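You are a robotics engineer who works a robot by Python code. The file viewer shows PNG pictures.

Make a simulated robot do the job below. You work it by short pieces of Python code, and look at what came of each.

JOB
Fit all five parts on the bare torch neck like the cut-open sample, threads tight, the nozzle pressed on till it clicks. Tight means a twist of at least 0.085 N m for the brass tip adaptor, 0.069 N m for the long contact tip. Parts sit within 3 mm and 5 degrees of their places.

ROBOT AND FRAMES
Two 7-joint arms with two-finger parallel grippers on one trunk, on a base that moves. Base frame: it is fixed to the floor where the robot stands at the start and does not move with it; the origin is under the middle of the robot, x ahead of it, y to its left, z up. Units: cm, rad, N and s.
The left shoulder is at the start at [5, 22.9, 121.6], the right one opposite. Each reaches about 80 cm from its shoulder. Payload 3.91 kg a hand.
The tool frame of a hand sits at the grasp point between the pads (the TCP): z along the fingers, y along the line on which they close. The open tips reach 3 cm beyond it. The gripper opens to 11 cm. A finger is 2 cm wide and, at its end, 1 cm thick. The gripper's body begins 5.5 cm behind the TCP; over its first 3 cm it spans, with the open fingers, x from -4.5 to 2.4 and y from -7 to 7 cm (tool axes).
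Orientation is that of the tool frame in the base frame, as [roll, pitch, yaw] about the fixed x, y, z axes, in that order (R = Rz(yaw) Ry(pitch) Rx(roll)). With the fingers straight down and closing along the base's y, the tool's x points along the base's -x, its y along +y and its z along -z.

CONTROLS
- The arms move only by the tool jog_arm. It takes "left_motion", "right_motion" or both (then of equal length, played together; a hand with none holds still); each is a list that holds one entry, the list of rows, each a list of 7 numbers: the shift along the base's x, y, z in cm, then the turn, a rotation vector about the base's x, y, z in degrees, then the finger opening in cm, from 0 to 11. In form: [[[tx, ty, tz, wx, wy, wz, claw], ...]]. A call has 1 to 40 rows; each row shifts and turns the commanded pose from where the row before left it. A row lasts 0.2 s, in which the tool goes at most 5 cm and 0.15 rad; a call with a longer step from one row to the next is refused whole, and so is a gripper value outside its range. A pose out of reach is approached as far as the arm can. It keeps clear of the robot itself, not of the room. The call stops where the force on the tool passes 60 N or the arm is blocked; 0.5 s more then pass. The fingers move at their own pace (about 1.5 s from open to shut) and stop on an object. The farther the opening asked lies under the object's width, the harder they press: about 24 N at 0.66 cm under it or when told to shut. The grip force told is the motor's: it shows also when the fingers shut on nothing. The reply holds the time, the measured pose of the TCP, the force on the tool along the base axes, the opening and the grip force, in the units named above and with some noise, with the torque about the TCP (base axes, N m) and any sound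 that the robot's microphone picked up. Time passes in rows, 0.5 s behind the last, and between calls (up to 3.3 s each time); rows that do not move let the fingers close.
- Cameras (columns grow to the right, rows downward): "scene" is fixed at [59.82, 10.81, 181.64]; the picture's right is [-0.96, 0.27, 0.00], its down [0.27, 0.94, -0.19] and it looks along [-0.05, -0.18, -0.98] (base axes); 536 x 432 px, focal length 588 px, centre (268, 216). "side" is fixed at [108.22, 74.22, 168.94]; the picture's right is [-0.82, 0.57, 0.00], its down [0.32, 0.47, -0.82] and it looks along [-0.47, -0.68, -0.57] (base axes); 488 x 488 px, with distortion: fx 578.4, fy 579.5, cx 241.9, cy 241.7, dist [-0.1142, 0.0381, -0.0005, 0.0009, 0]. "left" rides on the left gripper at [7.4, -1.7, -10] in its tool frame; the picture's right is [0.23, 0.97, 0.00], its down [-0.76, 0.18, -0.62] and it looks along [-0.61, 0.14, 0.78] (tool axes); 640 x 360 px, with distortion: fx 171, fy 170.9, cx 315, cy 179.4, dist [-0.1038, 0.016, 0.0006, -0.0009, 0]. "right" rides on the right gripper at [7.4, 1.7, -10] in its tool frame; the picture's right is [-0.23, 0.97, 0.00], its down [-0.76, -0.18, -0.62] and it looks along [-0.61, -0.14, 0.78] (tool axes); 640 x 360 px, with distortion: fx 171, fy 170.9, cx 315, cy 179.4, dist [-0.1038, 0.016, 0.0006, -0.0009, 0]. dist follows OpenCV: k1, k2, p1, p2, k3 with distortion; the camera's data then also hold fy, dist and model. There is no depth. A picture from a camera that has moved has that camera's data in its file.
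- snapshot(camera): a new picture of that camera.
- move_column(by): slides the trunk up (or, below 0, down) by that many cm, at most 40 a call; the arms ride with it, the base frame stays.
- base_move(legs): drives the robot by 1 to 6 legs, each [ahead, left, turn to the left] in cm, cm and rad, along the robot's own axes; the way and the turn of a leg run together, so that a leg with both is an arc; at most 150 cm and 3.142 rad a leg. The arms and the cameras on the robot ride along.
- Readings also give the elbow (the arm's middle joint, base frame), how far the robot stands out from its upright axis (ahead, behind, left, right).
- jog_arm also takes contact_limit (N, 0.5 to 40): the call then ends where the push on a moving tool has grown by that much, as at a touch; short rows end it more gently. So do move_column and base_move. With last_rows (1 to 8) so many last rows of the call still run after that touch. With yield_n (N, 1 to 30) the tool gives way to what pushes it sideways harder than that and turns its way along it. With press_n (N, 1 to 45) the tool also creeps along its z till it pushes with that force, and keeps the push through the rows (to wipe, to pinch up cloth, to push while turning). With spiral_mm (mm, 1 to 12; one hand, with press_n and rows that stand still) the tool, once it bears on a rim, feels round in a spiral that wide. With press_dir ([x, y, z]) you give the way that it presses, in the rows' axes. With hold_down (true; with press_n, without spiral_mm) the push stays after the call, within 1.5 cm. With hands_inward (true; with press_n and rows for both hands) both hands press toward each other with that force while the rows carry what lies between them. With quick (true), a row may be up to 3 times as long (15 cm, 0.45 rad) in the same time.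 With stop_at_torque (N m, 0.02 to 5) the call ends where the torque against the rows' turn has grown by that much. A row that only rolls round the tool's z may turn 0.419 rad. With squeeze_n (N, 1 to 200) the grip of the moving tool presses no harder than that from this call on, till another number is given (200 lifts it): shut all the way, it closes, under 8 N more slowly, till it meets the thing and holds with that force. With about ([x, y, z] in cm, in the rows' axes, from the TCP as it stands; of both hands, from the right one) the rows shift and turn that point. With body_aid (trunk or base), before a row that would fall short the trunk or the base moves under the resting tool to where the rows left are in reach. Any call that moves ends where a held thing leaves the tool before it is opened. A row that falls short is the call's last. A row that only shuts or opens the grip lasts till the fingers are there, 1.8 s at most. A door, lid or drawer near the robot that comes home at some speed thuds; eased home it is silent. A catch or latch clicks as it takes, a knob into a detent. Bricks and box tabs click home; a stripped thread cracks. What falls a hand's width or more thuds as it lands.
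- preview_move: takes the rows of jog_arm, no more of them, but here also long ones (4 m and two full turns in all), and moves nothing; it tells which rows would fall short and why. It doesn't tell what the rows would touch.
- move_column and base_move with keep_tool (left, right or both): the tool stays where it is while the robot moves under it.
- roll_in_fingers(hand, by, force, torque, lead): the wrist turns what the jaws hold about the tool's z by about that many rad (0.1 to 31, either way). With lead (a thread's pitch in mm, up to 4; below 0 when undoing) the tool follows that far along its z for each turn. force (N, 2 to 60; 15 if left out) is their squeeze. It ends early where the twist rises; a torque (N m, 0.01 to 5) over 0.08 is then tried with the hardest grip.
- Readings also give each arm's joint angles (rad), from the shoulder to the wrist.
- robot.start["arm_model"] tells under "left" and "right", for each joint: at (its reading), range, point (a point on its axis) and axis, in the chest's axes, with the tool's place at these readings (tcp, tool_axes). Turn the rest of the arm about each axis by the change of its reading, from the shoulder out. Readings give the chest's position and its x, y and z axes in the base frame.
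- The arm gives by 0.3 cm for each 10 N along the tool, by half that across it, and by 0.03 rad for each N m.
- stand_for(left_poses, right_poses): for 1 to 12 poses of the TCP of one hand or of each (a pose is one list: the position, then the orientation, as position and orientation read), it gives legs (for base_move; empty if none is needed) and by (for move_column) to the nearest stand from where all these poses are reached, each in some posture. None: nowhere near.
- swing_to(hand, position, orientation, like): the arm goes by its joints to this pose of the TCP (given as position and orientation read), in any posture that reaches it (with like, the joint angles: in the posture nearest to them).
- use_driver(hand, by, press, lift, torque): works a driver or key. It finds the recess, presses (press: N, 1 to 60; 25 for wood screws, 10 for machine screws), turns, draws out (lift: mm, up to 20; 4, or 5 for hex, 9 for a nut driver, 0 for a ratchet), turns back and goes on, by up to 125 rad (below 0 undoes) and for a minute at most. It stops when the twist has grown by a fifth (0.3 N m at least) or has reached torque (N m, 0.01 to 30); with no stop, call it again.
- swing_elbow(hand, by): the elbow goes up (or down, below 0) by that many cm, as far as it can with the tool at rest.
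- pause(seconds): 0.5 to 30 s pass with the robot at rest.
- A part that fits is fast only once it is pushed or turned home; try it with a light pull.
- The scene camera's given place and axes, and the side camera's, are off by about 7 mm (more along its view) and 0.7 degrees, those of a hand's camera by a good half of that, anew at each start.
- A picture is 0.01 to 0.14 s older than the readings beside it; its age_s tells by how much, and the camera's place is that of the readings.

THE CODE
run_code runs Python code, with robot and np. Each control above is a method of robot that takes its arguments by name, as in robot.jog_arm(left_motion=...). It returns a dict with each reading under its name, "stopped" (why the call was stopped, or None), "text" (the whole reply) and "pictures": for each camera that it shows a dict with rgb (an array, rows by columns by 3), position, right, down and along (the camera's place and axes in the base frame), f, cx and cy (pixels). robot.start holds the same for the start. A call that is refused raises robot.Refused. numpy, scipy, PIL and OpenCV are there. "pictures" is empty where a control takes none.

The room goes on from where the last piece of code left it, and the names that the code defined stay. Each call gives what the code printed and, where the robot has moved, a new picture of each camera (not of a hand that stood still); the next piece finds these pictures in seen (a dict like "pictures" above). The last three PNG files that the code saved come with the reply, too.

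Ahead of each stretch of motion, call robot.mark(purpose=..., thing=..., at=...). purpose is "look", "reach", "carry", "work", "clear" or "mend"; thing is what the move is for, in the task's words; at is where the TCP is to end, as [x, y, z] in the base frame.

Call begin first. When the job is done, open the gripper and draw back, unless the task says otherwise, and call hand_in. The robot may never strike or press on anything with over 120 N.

Request:
begin()

```text
The code runs in /workdir/runs/start0.
t: 0.0
left_position: [52.11, 23.73, 116.1]
left_orientation: [3.141, 0.0, -3.139]
left_contact_force: [0.0, 0.1, -0.1]
left_ft_torque: [0.02, 0.01, 0.01]
left_gripper_width: 10.98
left_gripper_force: 0.0
left_joint angles: [1.82, 0.707, -1.527, 1.407, -1.414, 1.805, -2.419]
left_elbow: [29.08, 41.11, 127.98]
right_position: [31.72, -15.41, 118.94]
right_orientation: [-3.14, 0.001, 3.141]
right_contact_force: [0.7, -0.3, 0.2]
right_ft_torque: [-0.03, 0.01, 0.0]
right_gripper_width: 10.98
right_gripper_force: 0.1
right_joint angles: [1.85, 0.787, -1.267, 2.161, -1.11, 1.861, -1.669]
right_elbow: [27.23, -43.64, 128.63]
trunk travel left (down, up): [-43.6, 6.7]
robot x, y, heading: [-0.21, 0.23, -0.003]
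stands out: [57.0, 29.5, 47.9, 50.1]
chest position: [-0.06, -0.02, 121.51]
chest axes: [[1.0, 0.0, 0.0], [0.0, 1.0, 0.0], [0.0, 0.0, 1.0]]
at 0 s; pictures: scene, right, left, side
```

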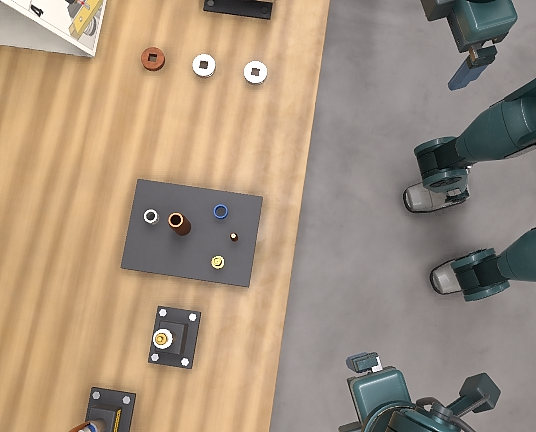

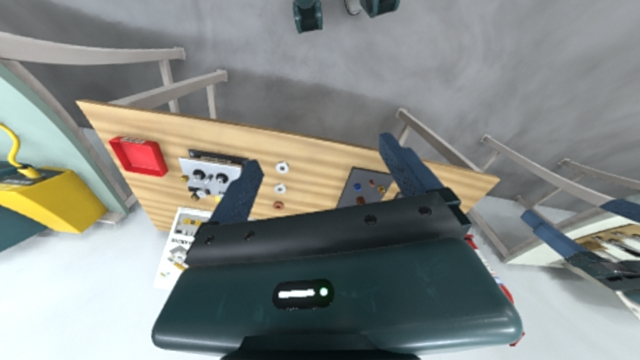

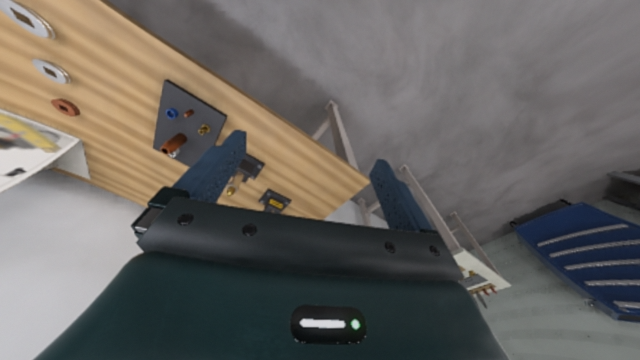

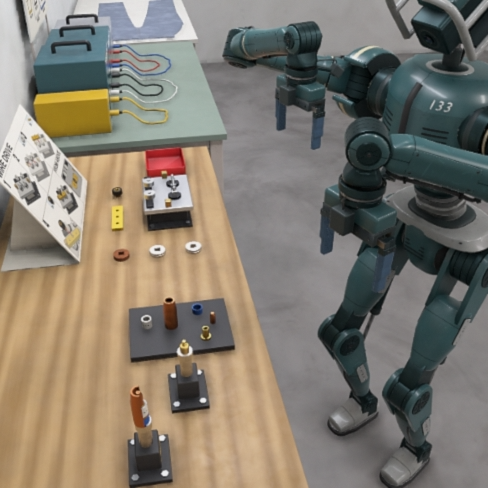

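```python
import cv2, numpy as np
from PIL import Image
S=robot.start
print(S.keys())
for k,v in S['pictures'].items():
    print(k,{a:b for a,b in v.items() if a!='rgb'})
print(S['arm_model'])
def crop(img,x0,y0,x1,y1,s,name):
    c=cv2.resize(img[y0:y1,x0:x1],None,fx=s,fy=s,interpolation=cv2.INTER_CUBIC)
    Image.fromarray(c).save(name)
crop(S['pictures']['side']['rgb'],110,280,250,488,6,'a.png')
crop(S['pictures']['scene']['rgb'],60,170,280,432,5,'b.png')
```

```text
dict_keys(['stopped', 'text', 't', 'left_position', 'left_orientation', 'left_contact_force', 'left_ft_torque', 'left_gripper_width', 'left_gripper_force', 'left_joint angles', 'left_elbow', 'right_position', 'right_orientation', 'right_contact_force', 'right_ft_torque', 'right_gripper_width', 'right_gripper_force', 'right_joint angles', 'right_elbow', 'trunk travel left (down, up)', 'robot x, y, heading', 'stands out', 'chest position', 'chest axes', 'pictures', 'arm_model'])
scene {'position': array([ 59.82,  10.81, 181.64]), 'right': array([-0.9618,  0.2738,  0.    ]), 'down': array([ 0.2686,  0.9438, -0.1923]), 'along': array([-0.0526, -0.185 , -0.9813]), 'f': 588.2, 'cx': 268.0, 'cy': 216.0, 'age_s': 0.106}
right {'position': array([ 24.47, -13.51, 129.1 ]), 'right': array([2.257e-01, 9.742e-01, 5.000e-04]), 'down': array([ 0.7621, -0.1769,  0.6229]), 'along': array([ 0.6069, -0.1402, -0.7822]), 'f': 171.0, 'cx': 315.0, 'cy': 179.4, 'fy': 170.9, 'dist': array([-0.1038,  0.016 ,  0.0006, -0.0009,  0.    ]), 'model': 'radial', 'age_s': 0.034}
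left {'position': array([ 44.89,  21.94, 126.07]), 'right': array([-0.2286,  0.9735, -0.0016]), 'down': array([0.7602, 0.1796, 0.6243]), 'along': array([ 0.6081,  0.1415, -0.7812]), 'f': 171.0, 'cx': 315.0, 'cy': 179.4, 'fy': 170.9, 'dist': array([-0.1038,  0.016 ,  0.0006, -0.0009,  0.    ]), 'model': 'radial', 'age_s': 0.041}
side {'position': array([108.22,  74.22, 168.94]), 'right': array([-0.8241,  0.5664,  0.    ]), 'down': array([ 0.3206,  0.4665, -0.8244]), 'along': array([-0.4669, -0.6794, -0.566 ]), 'f': 578.4, 'cx': 241.9, 'cy': 241.7, 'fy': 579.5, 'dist': array([-0.1142,  0.0381, -0.0005,  0.0009,  0.    ]), 'model': 'radial', 'age_s': 0.121}
{'left': {'at': [1.82108, 0.70756, -1.52646, 1.40708, -1.41337, 1.80467, -2.41833], 'range': [[-1.15192, 2.96706], [-0.40143, 2.56563], [-2.56563, 2.56563], [0.03491, 2.51327], [-2.86234, 2.86234], [-2.00713, 2.00713], [-3.00197, 3.00197]], 'point': [[5.0, 16.46, 0.0], [5.0, 22.9, 0.0], [11.85, 28.94, 1.75], [29.06, 41.53, 6.24], [37.32, 36.89, 8.77], [52.21, 23.77, 13.5], [52.21, 23.77, 8.0]], 'axis': [[0.0, -1.0, 0.0], [-0.2477, 0.0, 0.9688], [-0.7363, -0.65, -0.1883], [0.2754, -0.0337, -0.9608], [-0.7298, 0.6431, -0.2317], [0.6611, 0.7503, 0.0], [0.0, 0.0, 1.0]], 'slides': [False, False, False, False, False, False, False], 'tcp': [52.21, 23.77, -5.5], 'tool_axes': [[-1.0, -0.001, 0.0], [-0.001, 1.0, 0.0], [0.0, 0.0, -1.0]]}, 'right': {'at': [1.85075, 0.78714, -1.26763, 2.16089, -1.11038, 1.85982, -1.66871], 'range': [[-1.15192, 2.96706], [-0.40143, 2.56563], [-2.56563, 2.56563], [0.03491, 2.51327], [-2.86234, 2.86234], [-2.00713, 2.00713], [-3.00197, 3.00197]], 'point': [[5.0, -16.46, 0.0], [5.0, -22.9, 0.0], [11.31, -29.49, 1.81], [27.16, -43.51, 6.99], [29.82, -34.78, 10.58], [31.74, -15.32, 16.4], [31.74, -15.32, 10.9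]], 'axis': [[0.0, -1.0, 0.0], [0.2764, 0.0, -0.9611], [0.6784, -0.7084, 0.1951], [-0.467, -0.2107, 0.8588], [0.0938, 0.9539, 0.2851], [-0.9952, 0.0978, 0.0001], [-0.0001, 0.0001, -1.0]], 'slides': [False, False, False, False, False, False, False], 'tcp': [31.73, -15.32, -2.6], 'tool_axes': [[-1.0, 0.0, 0.0001], [0.0, 1.0, 0.0001], [-0.0001, 0.0001, -1.0]]}}
at 0 s; pictures: a.png, b.png
```

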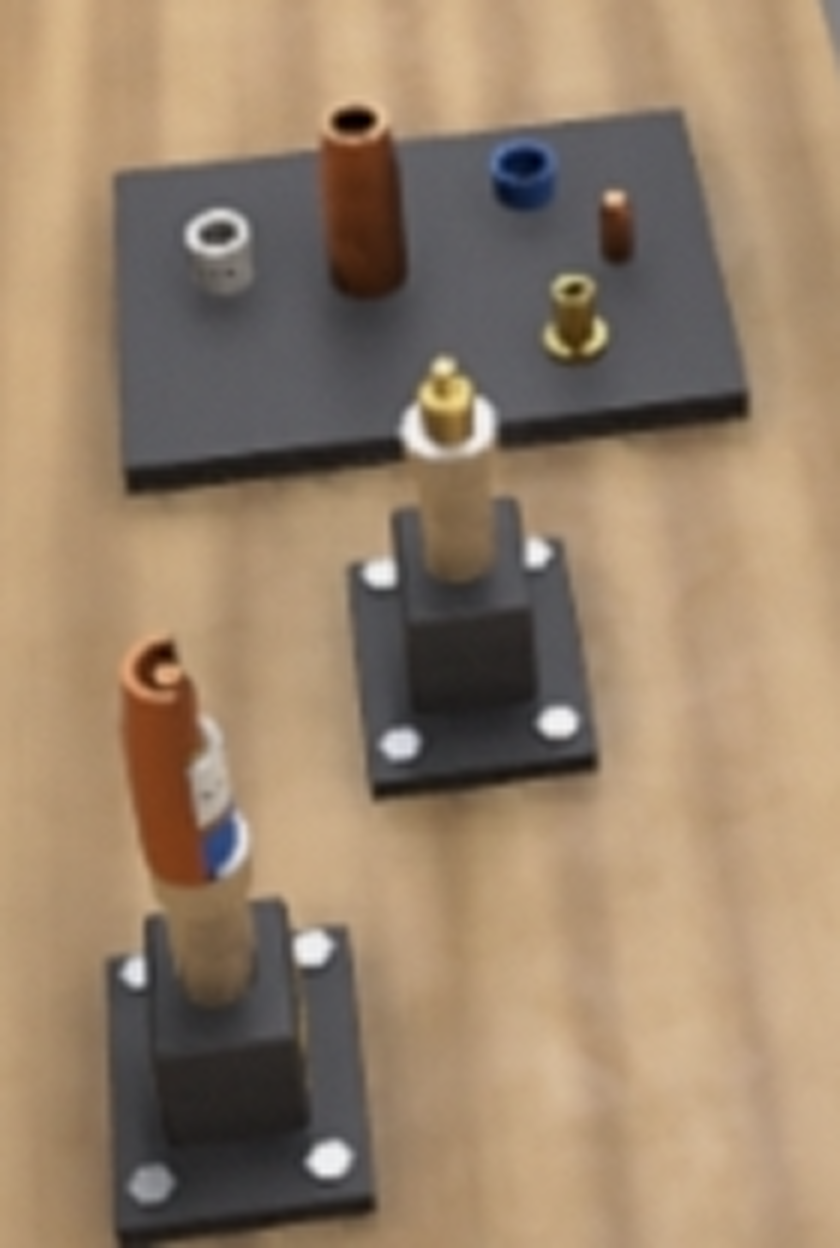

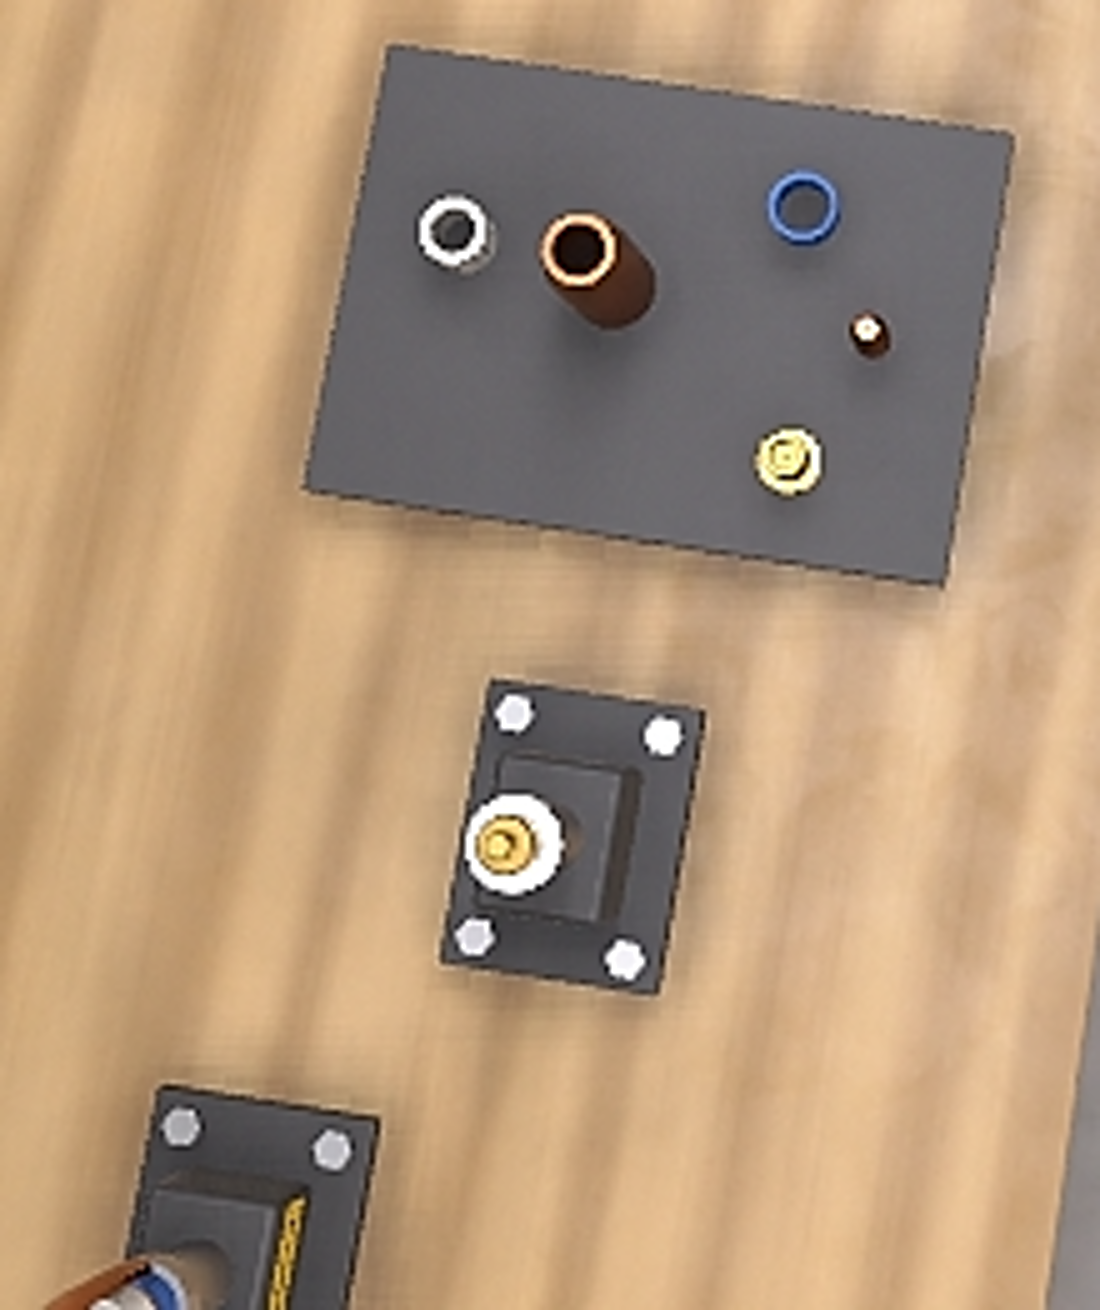

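```python
def snap(c):
    return robot.snapshot(camera=c)['pictures'][c]
def avg(c,n=8):
    ps=[snap(c) for i in range(n)]
    p=dict(ps[-1]); p['rgbf']=np.mean([q['rgb'].astype(np.float32) for q in ps],0); p['rgb']=p['rgbf'].round().astype(np.uint8); return p
def KD(p):
    K=np.array([[p['f'],0,p['cx']],[0,p.get('fy',p['f']),p['cy']],[0,0,1.]]); D=np.array(p.get('dist',np.zeros(5)),float); return K,D
def Rm(p): return np.array([p['right'],p['down'],p['along']],float)
def ray(p,uv):
    K,D=KD(p)
    n=cv2.undistortPointsIter(np.array([[uv]],float),K,D,None,None,(cv2.TERM_CRITERIA_COUNT|cv2.TERM_CRITERIA_EPS,100,1e-9))[0,0]
    d=Rm(p).T@np.array([n[0],n[1],1]); return np.array(p['position'],float),d/np.linalg.norm(d)
def proj(p,X):
    K,D=KD(p); X=np.atleast_2d(np.array(X,float))
    c=(X-p['position'])@Rm(p).T
    return cv2.projectPoints(c,np.zeros(3),np.zeros(3),K,D)[0][:,0]
def tri(obs):
    A=np.zeros((3,3));b=np.zeros(3);rs=[]
    for p,uv in obs:
        o,d=ray(p,uv);M=np.eye(3)-np.outer(d,d);A+=M;b+=M@o;rs.append((o,M))
    X=np.linalg.solve(A,b); return X,[np.linalg.norm(M@(X-o)) for o,M in rs]
def onz(p,uv,z):
    o,d=ray(p,uv);return o+d*(z-o[2])/d[2]
sc0=avg('scene');sd0=avg('side');L0=avg('left');R0=avg('right')
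crop(sd0['rgb'],115,375,180,488,12,'a.png')
crop(sd0['rgb'],130,290,230,385,12,'b.png')
crop(L0['rgb'],140,70,310,225,7,'c.png')
np.set_printoptions(precision=2,suppress=True)
def fs(u,v): return ((u+.5)/6-.5+110,(v+.5)/6-.5+280)
def fc(u,v): return ((u+.5)/5-.5+60,(v+.5)/5-.5+170)
for n,a,b in [('white',(218,232),(453,231)),('noz',(354,120),(579,249)),('blue',(523,160),(803,206)),('tip',(615,197),(866,328)),('adap',(573,288),(787,457)),('stud',(443,367),(497,845)),('m1',(115,175),(388,45)),('m2',(682,110),(1014,135)),('m3',(747,394),(945,586)),('m4',(126,470),(304,489)),('b1',(381,572),(513,712)),('b2',(534,551),(662,735)),('b3',(558,721),(624,959)),('b4',(400,743),(474,936)),('s2',(313,946),(331,1150))]:
    print(n,*tri([(sd0,fs(*a)),(sc0,fc(*b))]))
```

```text
white [ 73.34 -12.41  86.76] [np.float64(0.011227627330863603), np.float64(0.011227627330862187)]
noz [69.   -9.54 91.84] [np.float64(0.003274322941318741), np.float64(0.003274322941316197)]
blue [ 62.1  -10.21  86.19] [np.float64(0.02806870247010216), np.float64(0.02806870247009894)]
tip [61.13 -5.47 87.39] [np.float64(0.0021633073724351692), np.float64(0.0021633073724498433)]
adap [64.76 -2.17 87.46] [np.float64(0.1099779956274379), np.float64(0.10997799562745111)]
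stud [74.88  7.56 97.1 ] [np.float64(0.037339973320990066), np.float64(0.03733997332097459)]
m1 [ 74.2  -19.79  84.52] [np.float64(0.08987185938774099), np.float64(0.08987185938774209)]
m2 [ 54.66 -11.04  84.45] [np.float64(0.07283063092453641), np.float64(0.07283063092452745)]
m3 [61.03  2.95 84.52] [np.float64(0.1329853806827183), np.float64(0.13298538068271304)]
m4 [80.42 -5.81 84.58] [np.float64(0.046358670849142296), np.float64(0.04635867084915056)]
b1 [75.55  3.13 84.73] [np.float64(0.011123090750479353), np.float64(0.011123090750458493)]
b2 [71.04  5.19 84.84] [np.float64(0.01192478802856112), np.float64(0.011924788028551596)]
b3 [74.02 11.67 84.8 ] [np.float64(0.04446326757865707), np.float64(0.04446326757868158)]
b4 [78.48  9.66 84.76] [np.float64(0.04637926910575914), np.float64(0.04637926910577159)]
s2 [84.34 14.84 84.84] [np.float64(0.007383922487053172), np.float64(0.007383922487081807)]
at 0 s; pictures: a.png, b.png, c.png
```

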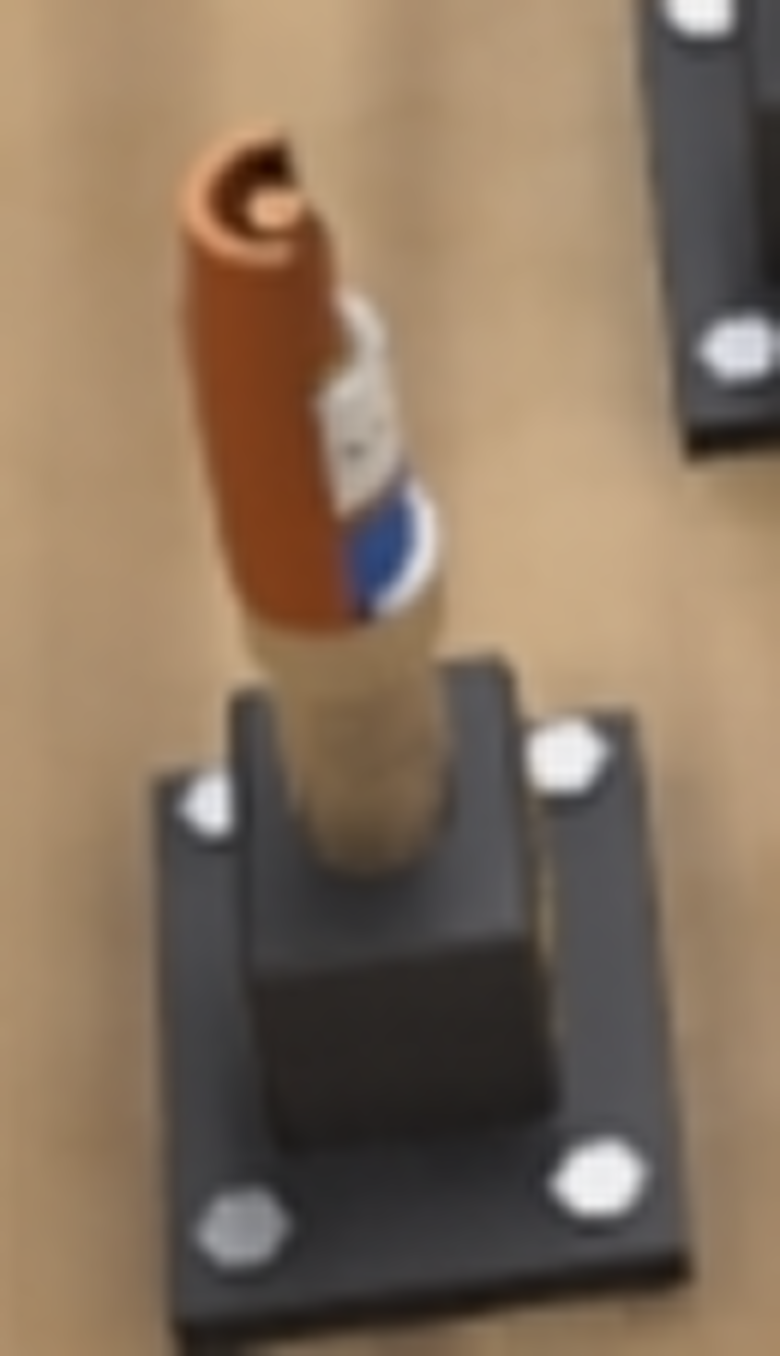

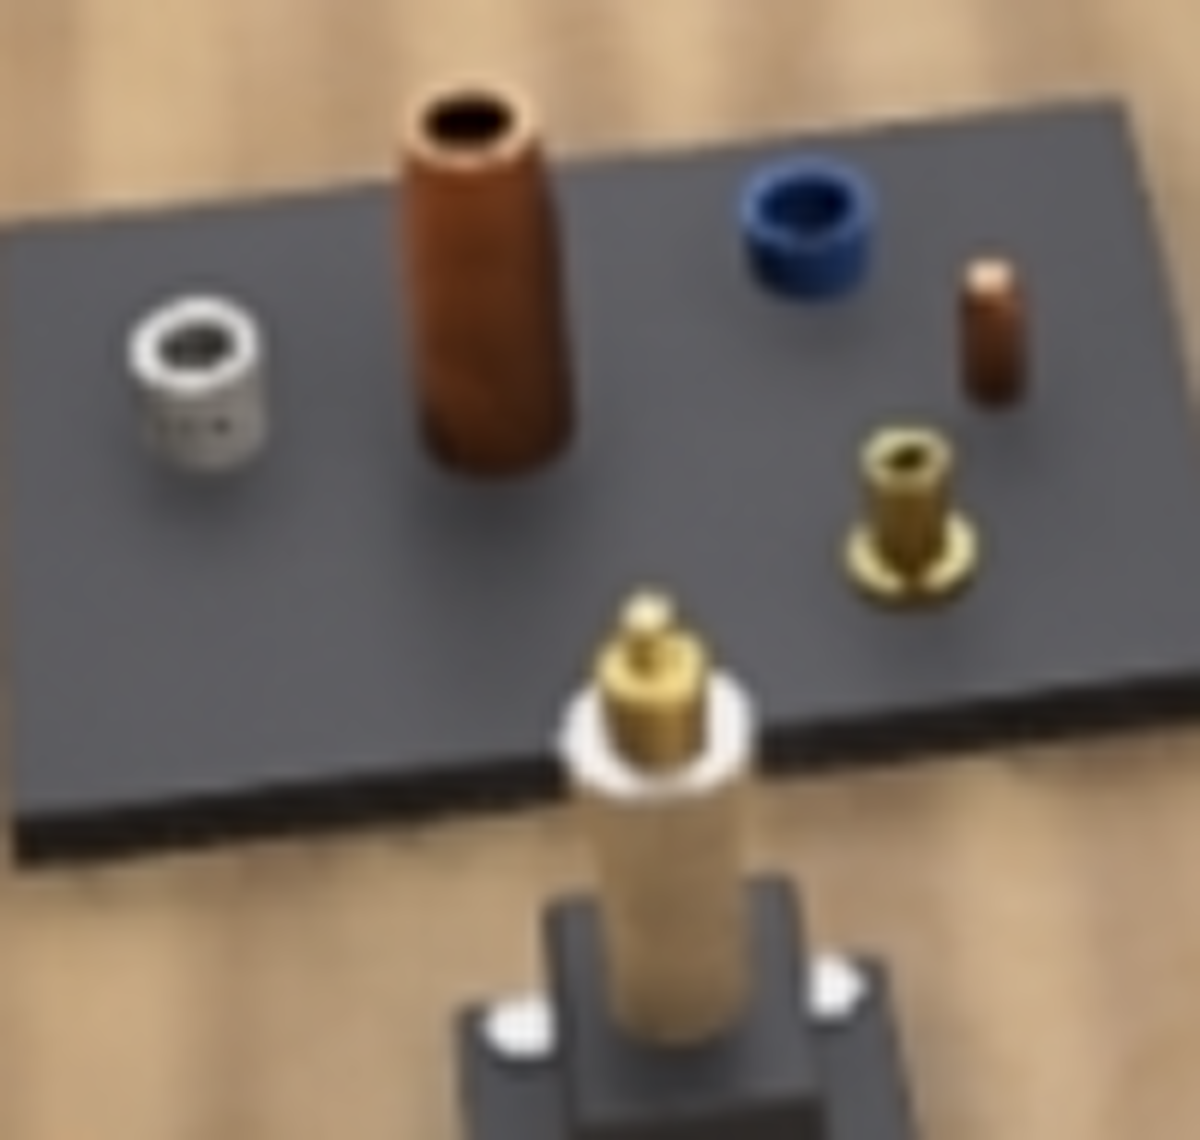

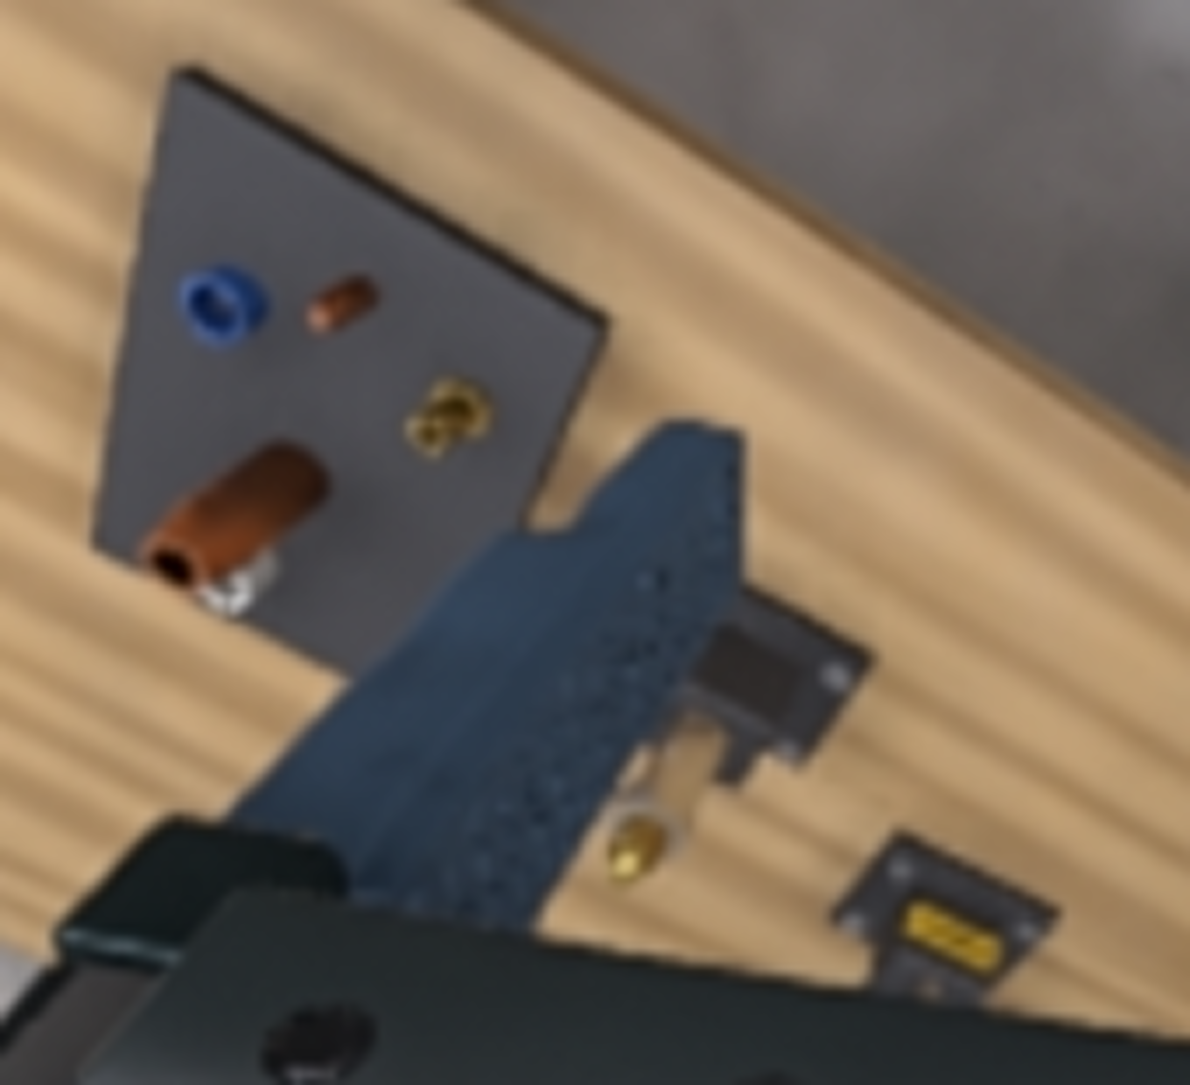

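```python
r=robot.snapshot(camera='left'); print(r.keys()); print(r['text'])
for i in range(4):
    p=snap('left'); print(p['position'],np.round(p['along'],4).tolist(),np.round(p['right'],4).tolist())
e1=onz(sc0,(329,2),83.5);e2=onz(sc0,(270,430),83.5);print(e1,e2,np.degrees(np.arctan2(*(e2-e1)[1::-1])))
th=np.arctan2(*(e2-e1)[1::-1])-np.pi/2
U=np.array([np.cos(th),np.sin(th),0]);V=np.array([-np.sin(th),np.cos(th),0]);print(e1@U,th)
ori=[np.pi,0,np.pi+th]
poses=[[73.3,-12.4,88]+ori,[62.1,-10.2,87.8]+ori,[74.9,7.6,98]+ori,[74.9,7.6,112]+ori]
print(robot.stand_for(left_poses=poses))
print(robot.stand_for(right_poses=poses))
crop(L0['rgb'],160,110,460,260,4,'c.png')
crop(sd0['rgb'],300,150,420,300,7,'a.png')
crop(sc0['rgb'],60,380,150,432,12,'b.png')
```

```text
dict_keys(['stopped', 'text', 'taken', 'pictures'])
taken
[ 44.89  21.94 126.07] [0.6081, 0.1415, -0.7812] [-0.2286, 0.9735, -0.0016]
[ 44.89  21.94 126.07] [0.6081, 0.1415, -0.7812] [-0.2286, 0.9735, -0.0016]
[ 44.89  21.94 126.07] [0.6081, 0.1415, -0.7812] [-0.2286, 0.9735, -0.0016]
[ 44.89  21.94 126.07] [0.6081, 0.1415, -0.7812] [-0.2286, 0.9735, -0.0016]
[ 32.89 -43.03  83.5 ] [63.73 25.68 83.5 ] 65.83114155029877
47.626074749258954 -0.42182615639573884
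{'stopped': None, 'text': 'legs: [[22.5, -22.5, 0.0]]\nby: 0.0', 'legs': [[22.5, -22.5, 0.0]], 'by': 0.0, 'pictures': {}}
{'stopped': None, 'text': 'legs: [[30.0, 7.5, 0.0]]\nby: 0.0', 'legs': [[30.0, 7.5, 0.0]], 'by': 0.0, 'pictures': {}}
at 0 s; pictures: scene, side, c.png, a.png, b.png
```

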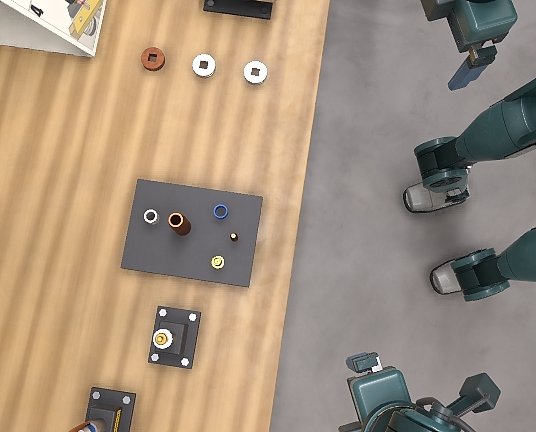

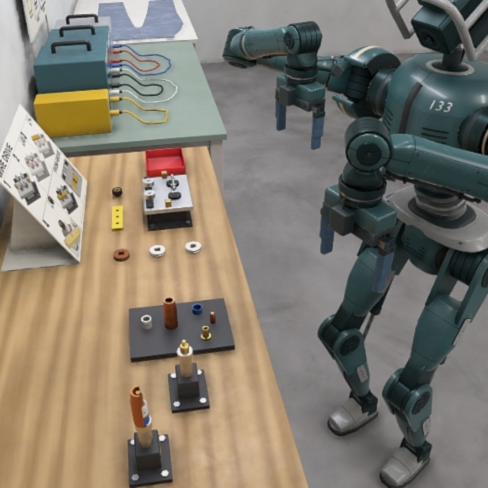

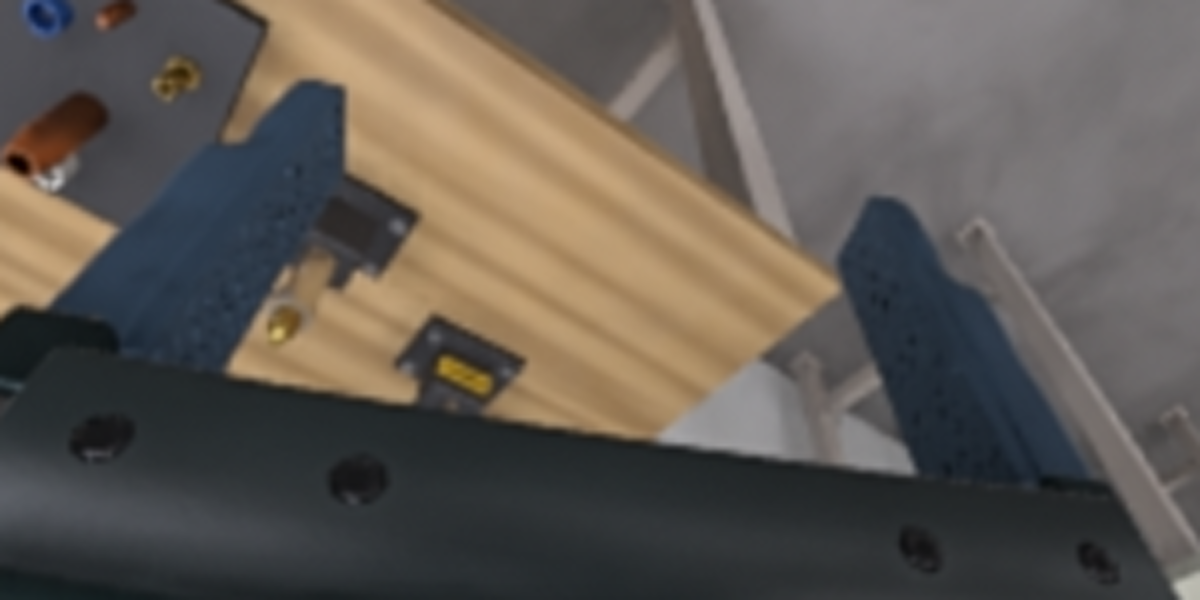

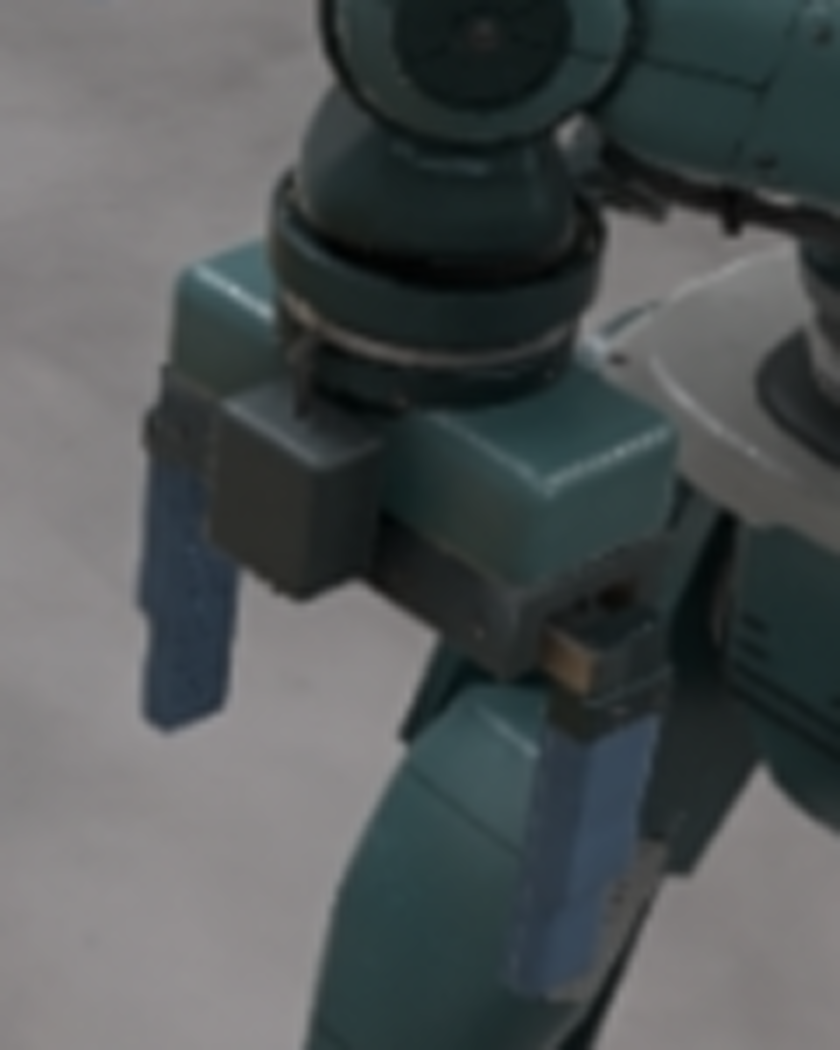

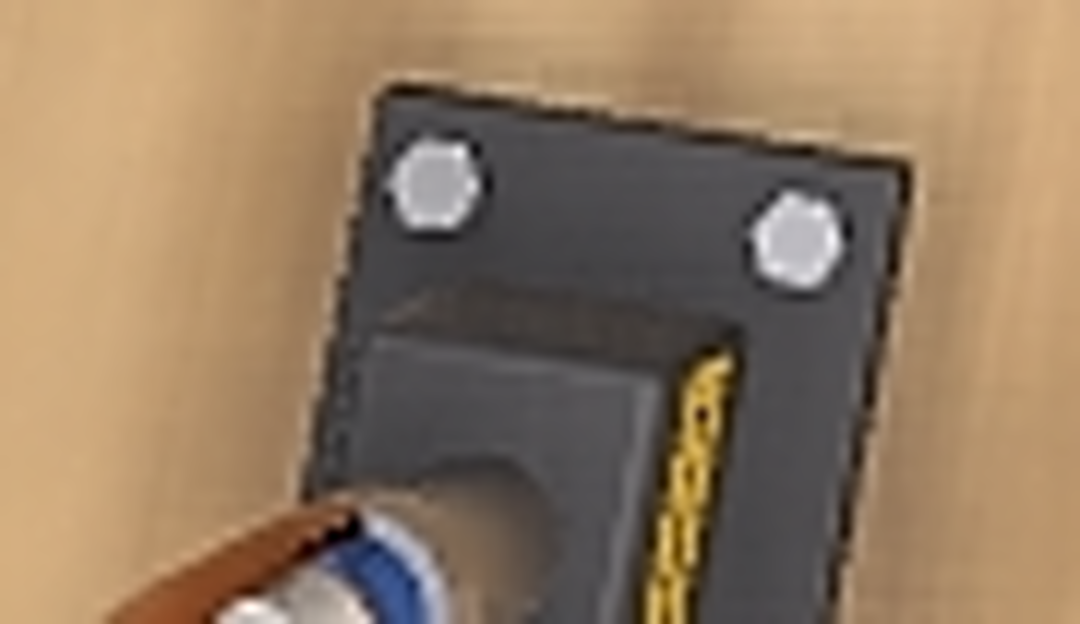

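```python
from scipy.spatial.transform import Rotation as Rot
views=[]
def keep(r,name,n=6):
    p=avg('left',n); p['r']={k:v for k,v in r.items() if k not in('pictures','arm_model')}; p['name']=name; views.append(p); return p
L0['r']={k:v for k,v in S.items() if k not in('pictures','arm_model')};L0['name']='start';views.append(L0)
robot.mark(purpose='reach',thing='blue insulator ring',at=[77.4,-1.1,116.1])
r=robot.base_move(legs=[[20.2,2.9,-0.42]]);print(r['text'])
L1=keep(r,'afterbase')
crop(L1['rgb'],140,0,540,260,4,'a.png')
```

```text
t: 1.9
left_position: [77.47, -1.08, 116.17]
left_orientation: [-3.141, 0.0, 2.721]
left_contact_force: [0.5, 0.1, 0.6]
left_ft_torque: [0.03, 0.01, 0.02]
left_gripper_width: 10.98
left_gripper_force: 0.1
left_joint angles: [1.822, 0.707, -1.527, 1.407, -1.414, 1.805, -2.419]
left_elbow: [63.72, 24.6, 127.96]
right_position: [42.74, -28.35, 119.01]
right_orientation: [-3.141, 0.002, 2.717]
right_contact_force: [0.9, -0.6, -0.1]
right_ft_torque: [0.01, -0.02, 0.0]
right_gripper_width: 10.98
right_gripper_force: 0.1
right_joint angles: [1.85, 0.787, -1.267, 2.161, -1.11, 1.861, -1.669]
right_elbow: [26.93, -52.18, 128.69]
trunk travel left (down, up): [-43.6, 6.7]
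robot x, y, heading: [20.04, -1.25, -0.428]
stands out: [57.1, 29.5, 47.9, 50.1]
chest position: [20.05, -1.4, 121.55]
chest axes: [[0.9119, -0.4105, -0.0004], [0.4105, 0.9119, 0.0002], [0.0003, -0.0003, 1.0]]
at 2 s; pictures: scene, right, left, side, a.png
```

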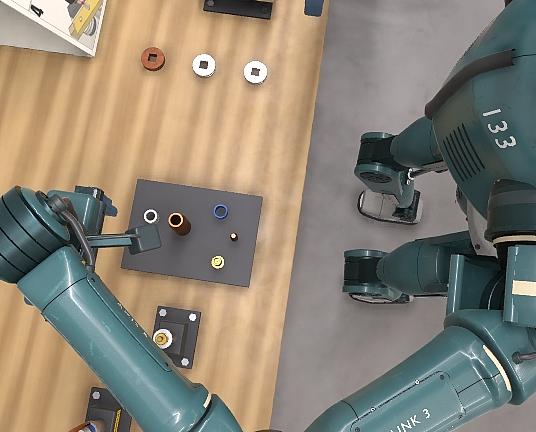

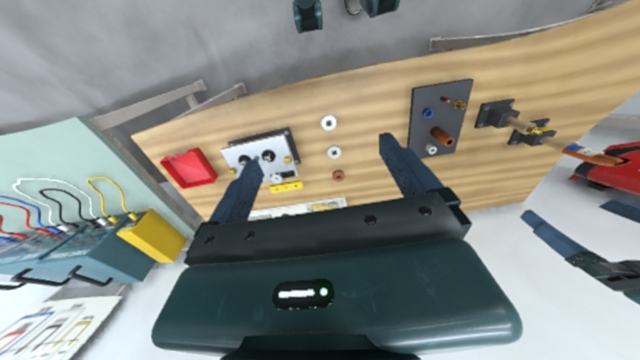

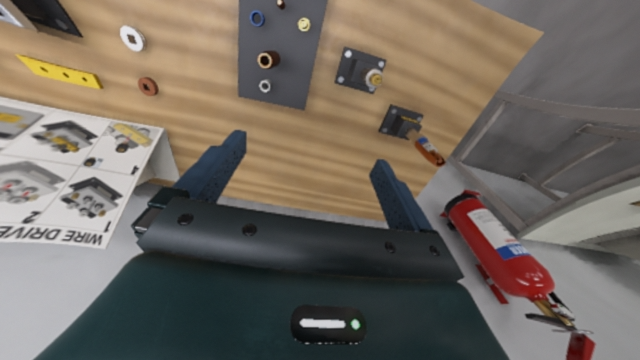

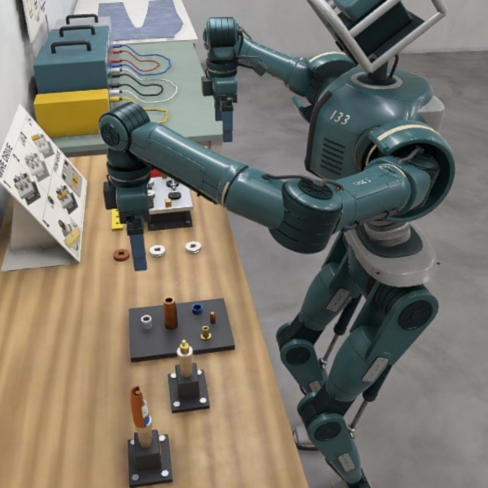

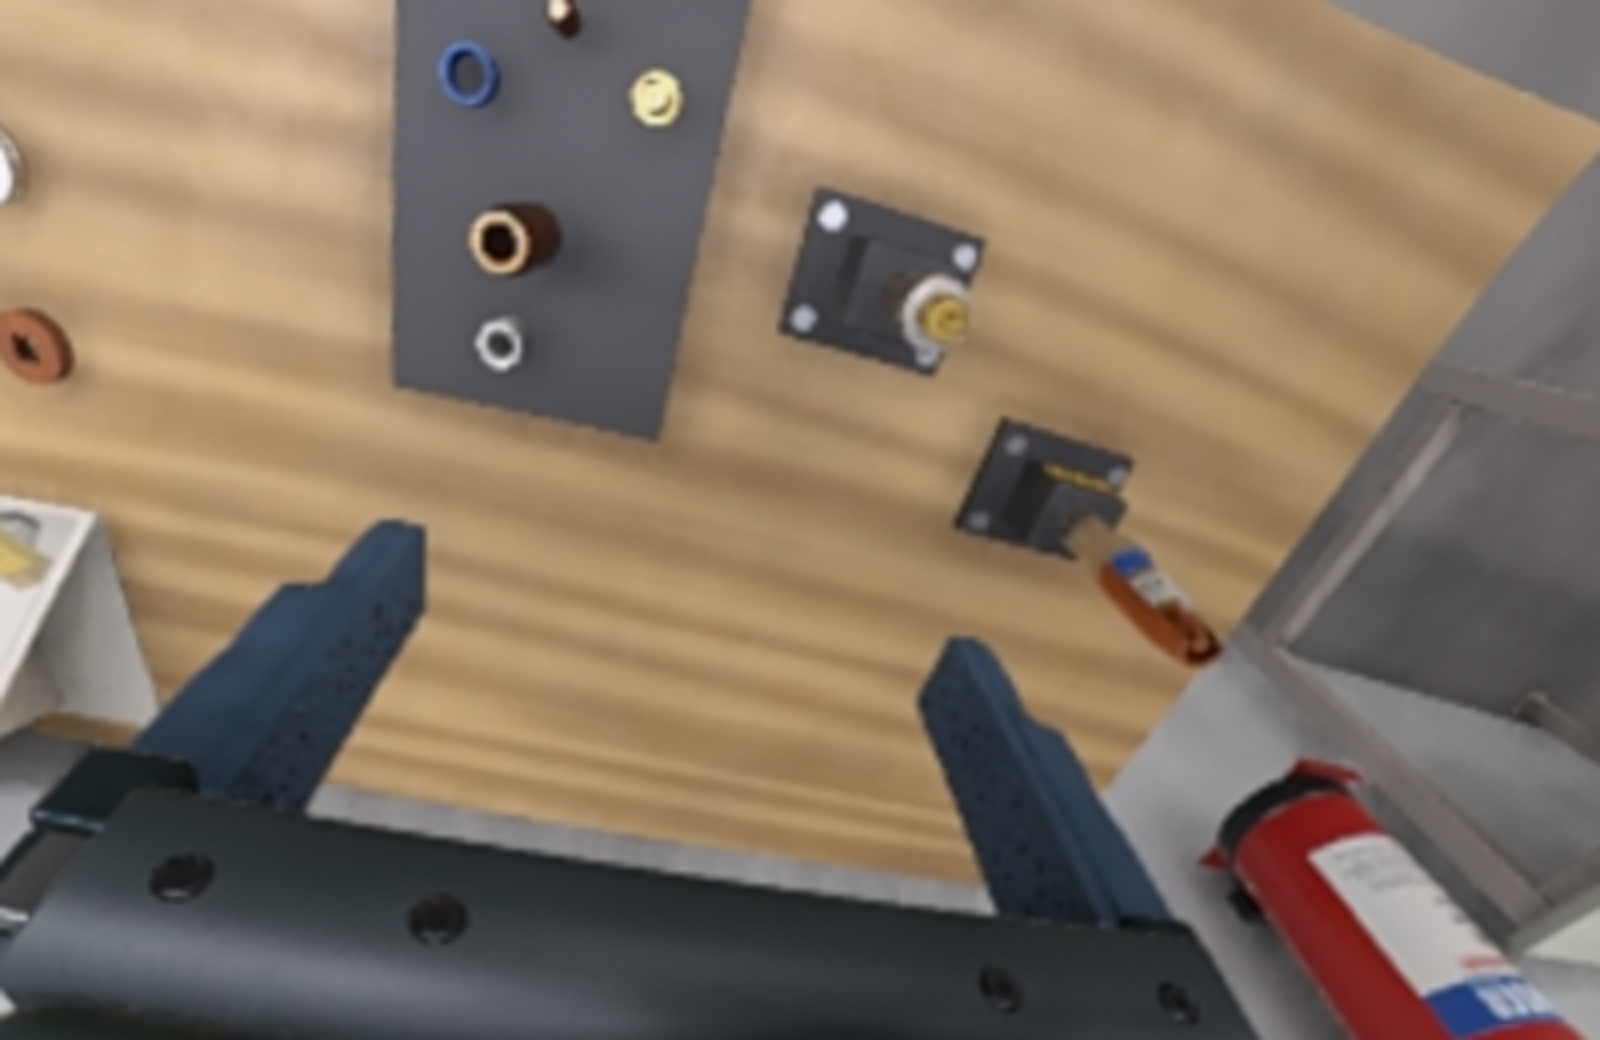

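```python
R1=avg('right',12);L1b=avg('left',12)
crop(R1['rgb'],545,130,635,180,14,'a.png')
crop(L1b['rgb'],400,120,455,175,18,'b.png')
crop(R1['rgb'],400,70,560,165,8,'c.png')
```

```text
at 2 s; pictures: a.png, b.png, c.png
```

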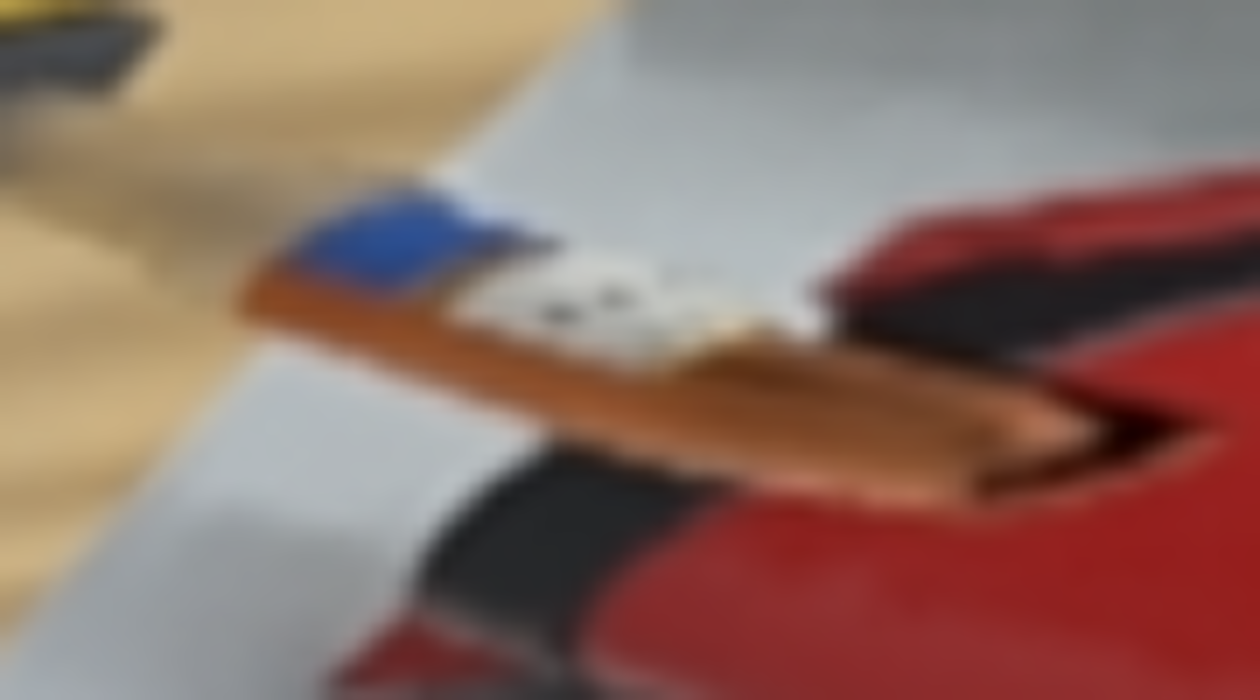

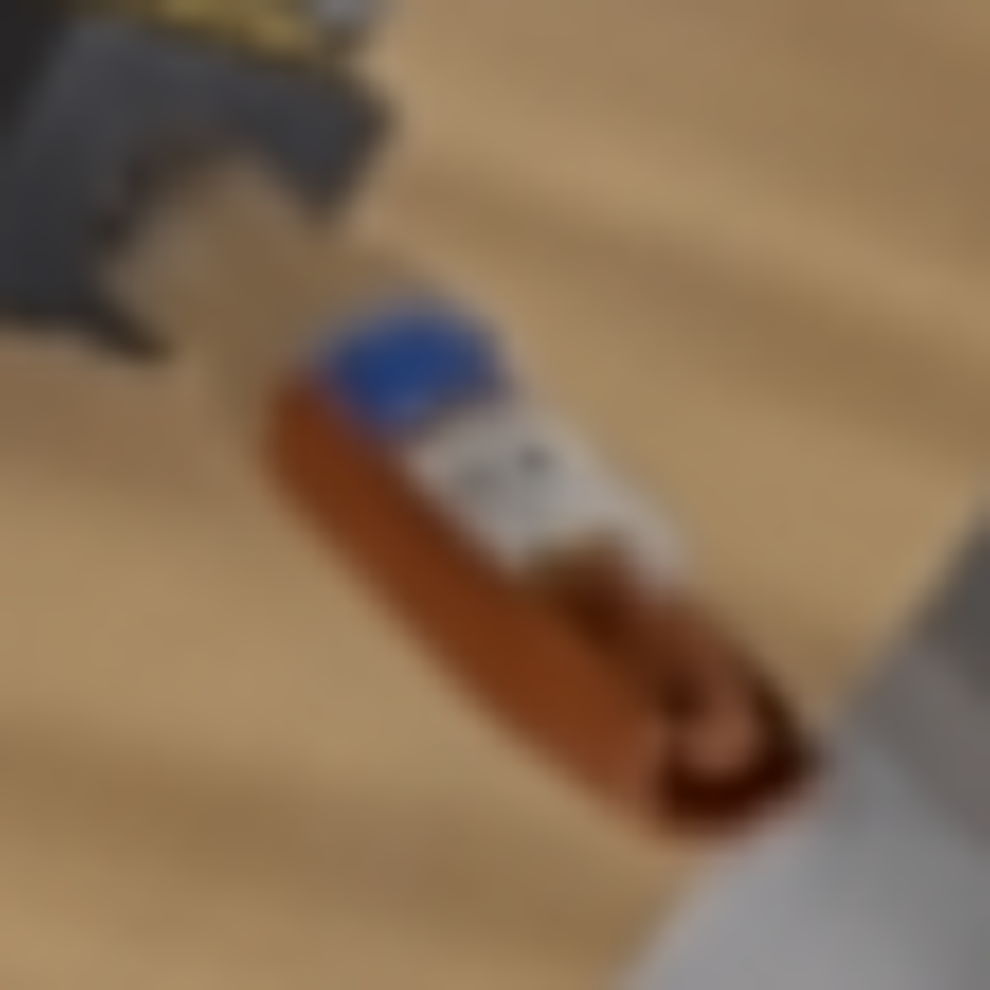

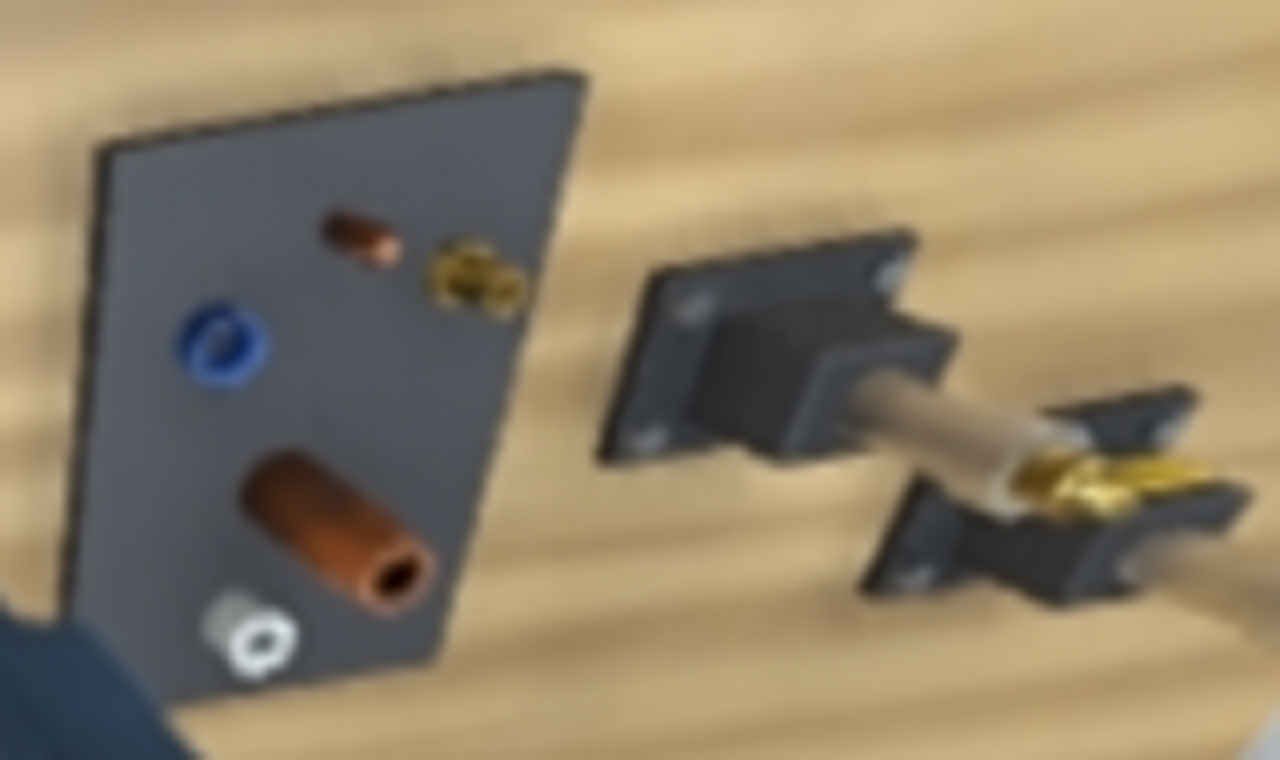

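```python
last=r
def Rof(r): return Rot.from_euler('xyz',r['left_orientation'])
def Rdown(yaw): return Rot.from_euler('xyz',[np.pi,0,np.pi+yaw])
def show(r):
    for l in r['text'].split('\n'):
        if not l.startswith(('right_','stands','robot x','chest axes','trunk travel','left_elbow')): print(l)
def rows_path(pts,R0_,R1_,c0,c1,vmax=3.5,nmin=3):
    pts=np.array(pts,float)
    if len(pts)>2:
        for it in range(3):
            q=[pts[0]]
            for i,(a,b) in enumerate(zip(pts[:-1],pts[1:])):
                L=np.linalg.norm(b-a); f=min(0.25,1.5/max(L,1e-6))
                if i>0:q.append(a+(b-a)*f)
                if i<len(pts)-2:q.append(b-(b-a)*f)
            q.append(pts[-1]);pts=np.array(q)
    s=np.r_[0,np.cumsum(np.linalg.norm(np.diff(pts,axis=0),axis=1))]
    rv=(R1_*R0_.inv()).as_rotvec()
    n=int(max(nmin,np.ceil(1.5*s[-1]/vmax),np.ceil(1.5*np.linalg.norm(rv)/0.14)))
    t=np.linspace(0,1,n+1);e=3*t**2-2*t**3
    P=np.array([np.interp(e*s[-1],s,pts[:,k]) for k in range(3)]).T
    return [list(map(float,np.r_[P[i+1]-P[i],np.degrees(rv)*(e[i+1]-e[i]),c1])) for i in range(n)]
def jog(rows,**k):
    global last
    last=robot.jog_arm(left_motion=[rows],**k);show(last);return last
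def pos(): return np.array(last['left_position'],float)
I3=Rot.identity()
robot.mark(purpose='reach',thing='blue insulator ring',at=[62.1,-10.2,87.9])
jog(rows_path([pos(),[62.6,-9.9,99]],I3,I3,11,4.6,vmax=4.8))
L2=keep(last,'overblue')
crop(L2['rgb'],200,30,520,240,5,'a.png')
```

```text
t: 3.9
left_position: [62.61, -9.94, 99.06]
left_orientation: [3.14, 0.001, 2.721]
left_contact_force: [-0.2, -0.6, -0.3]
left_ft_torque: [0.02, 0.01, 0.03]
left_gripper_width: 4.57
left_gripper_force: 0.1
left_joint angles: [1.545, 0.562, -1.66, 1.857, -1.623, 1.478, -1.841]
left joints allow a turn about the tool's z of: [1.047, -4.887]
chest position: [20.13, -1.31, 121.66]
at 4 s; pictures: scene, left, side, a.png
```

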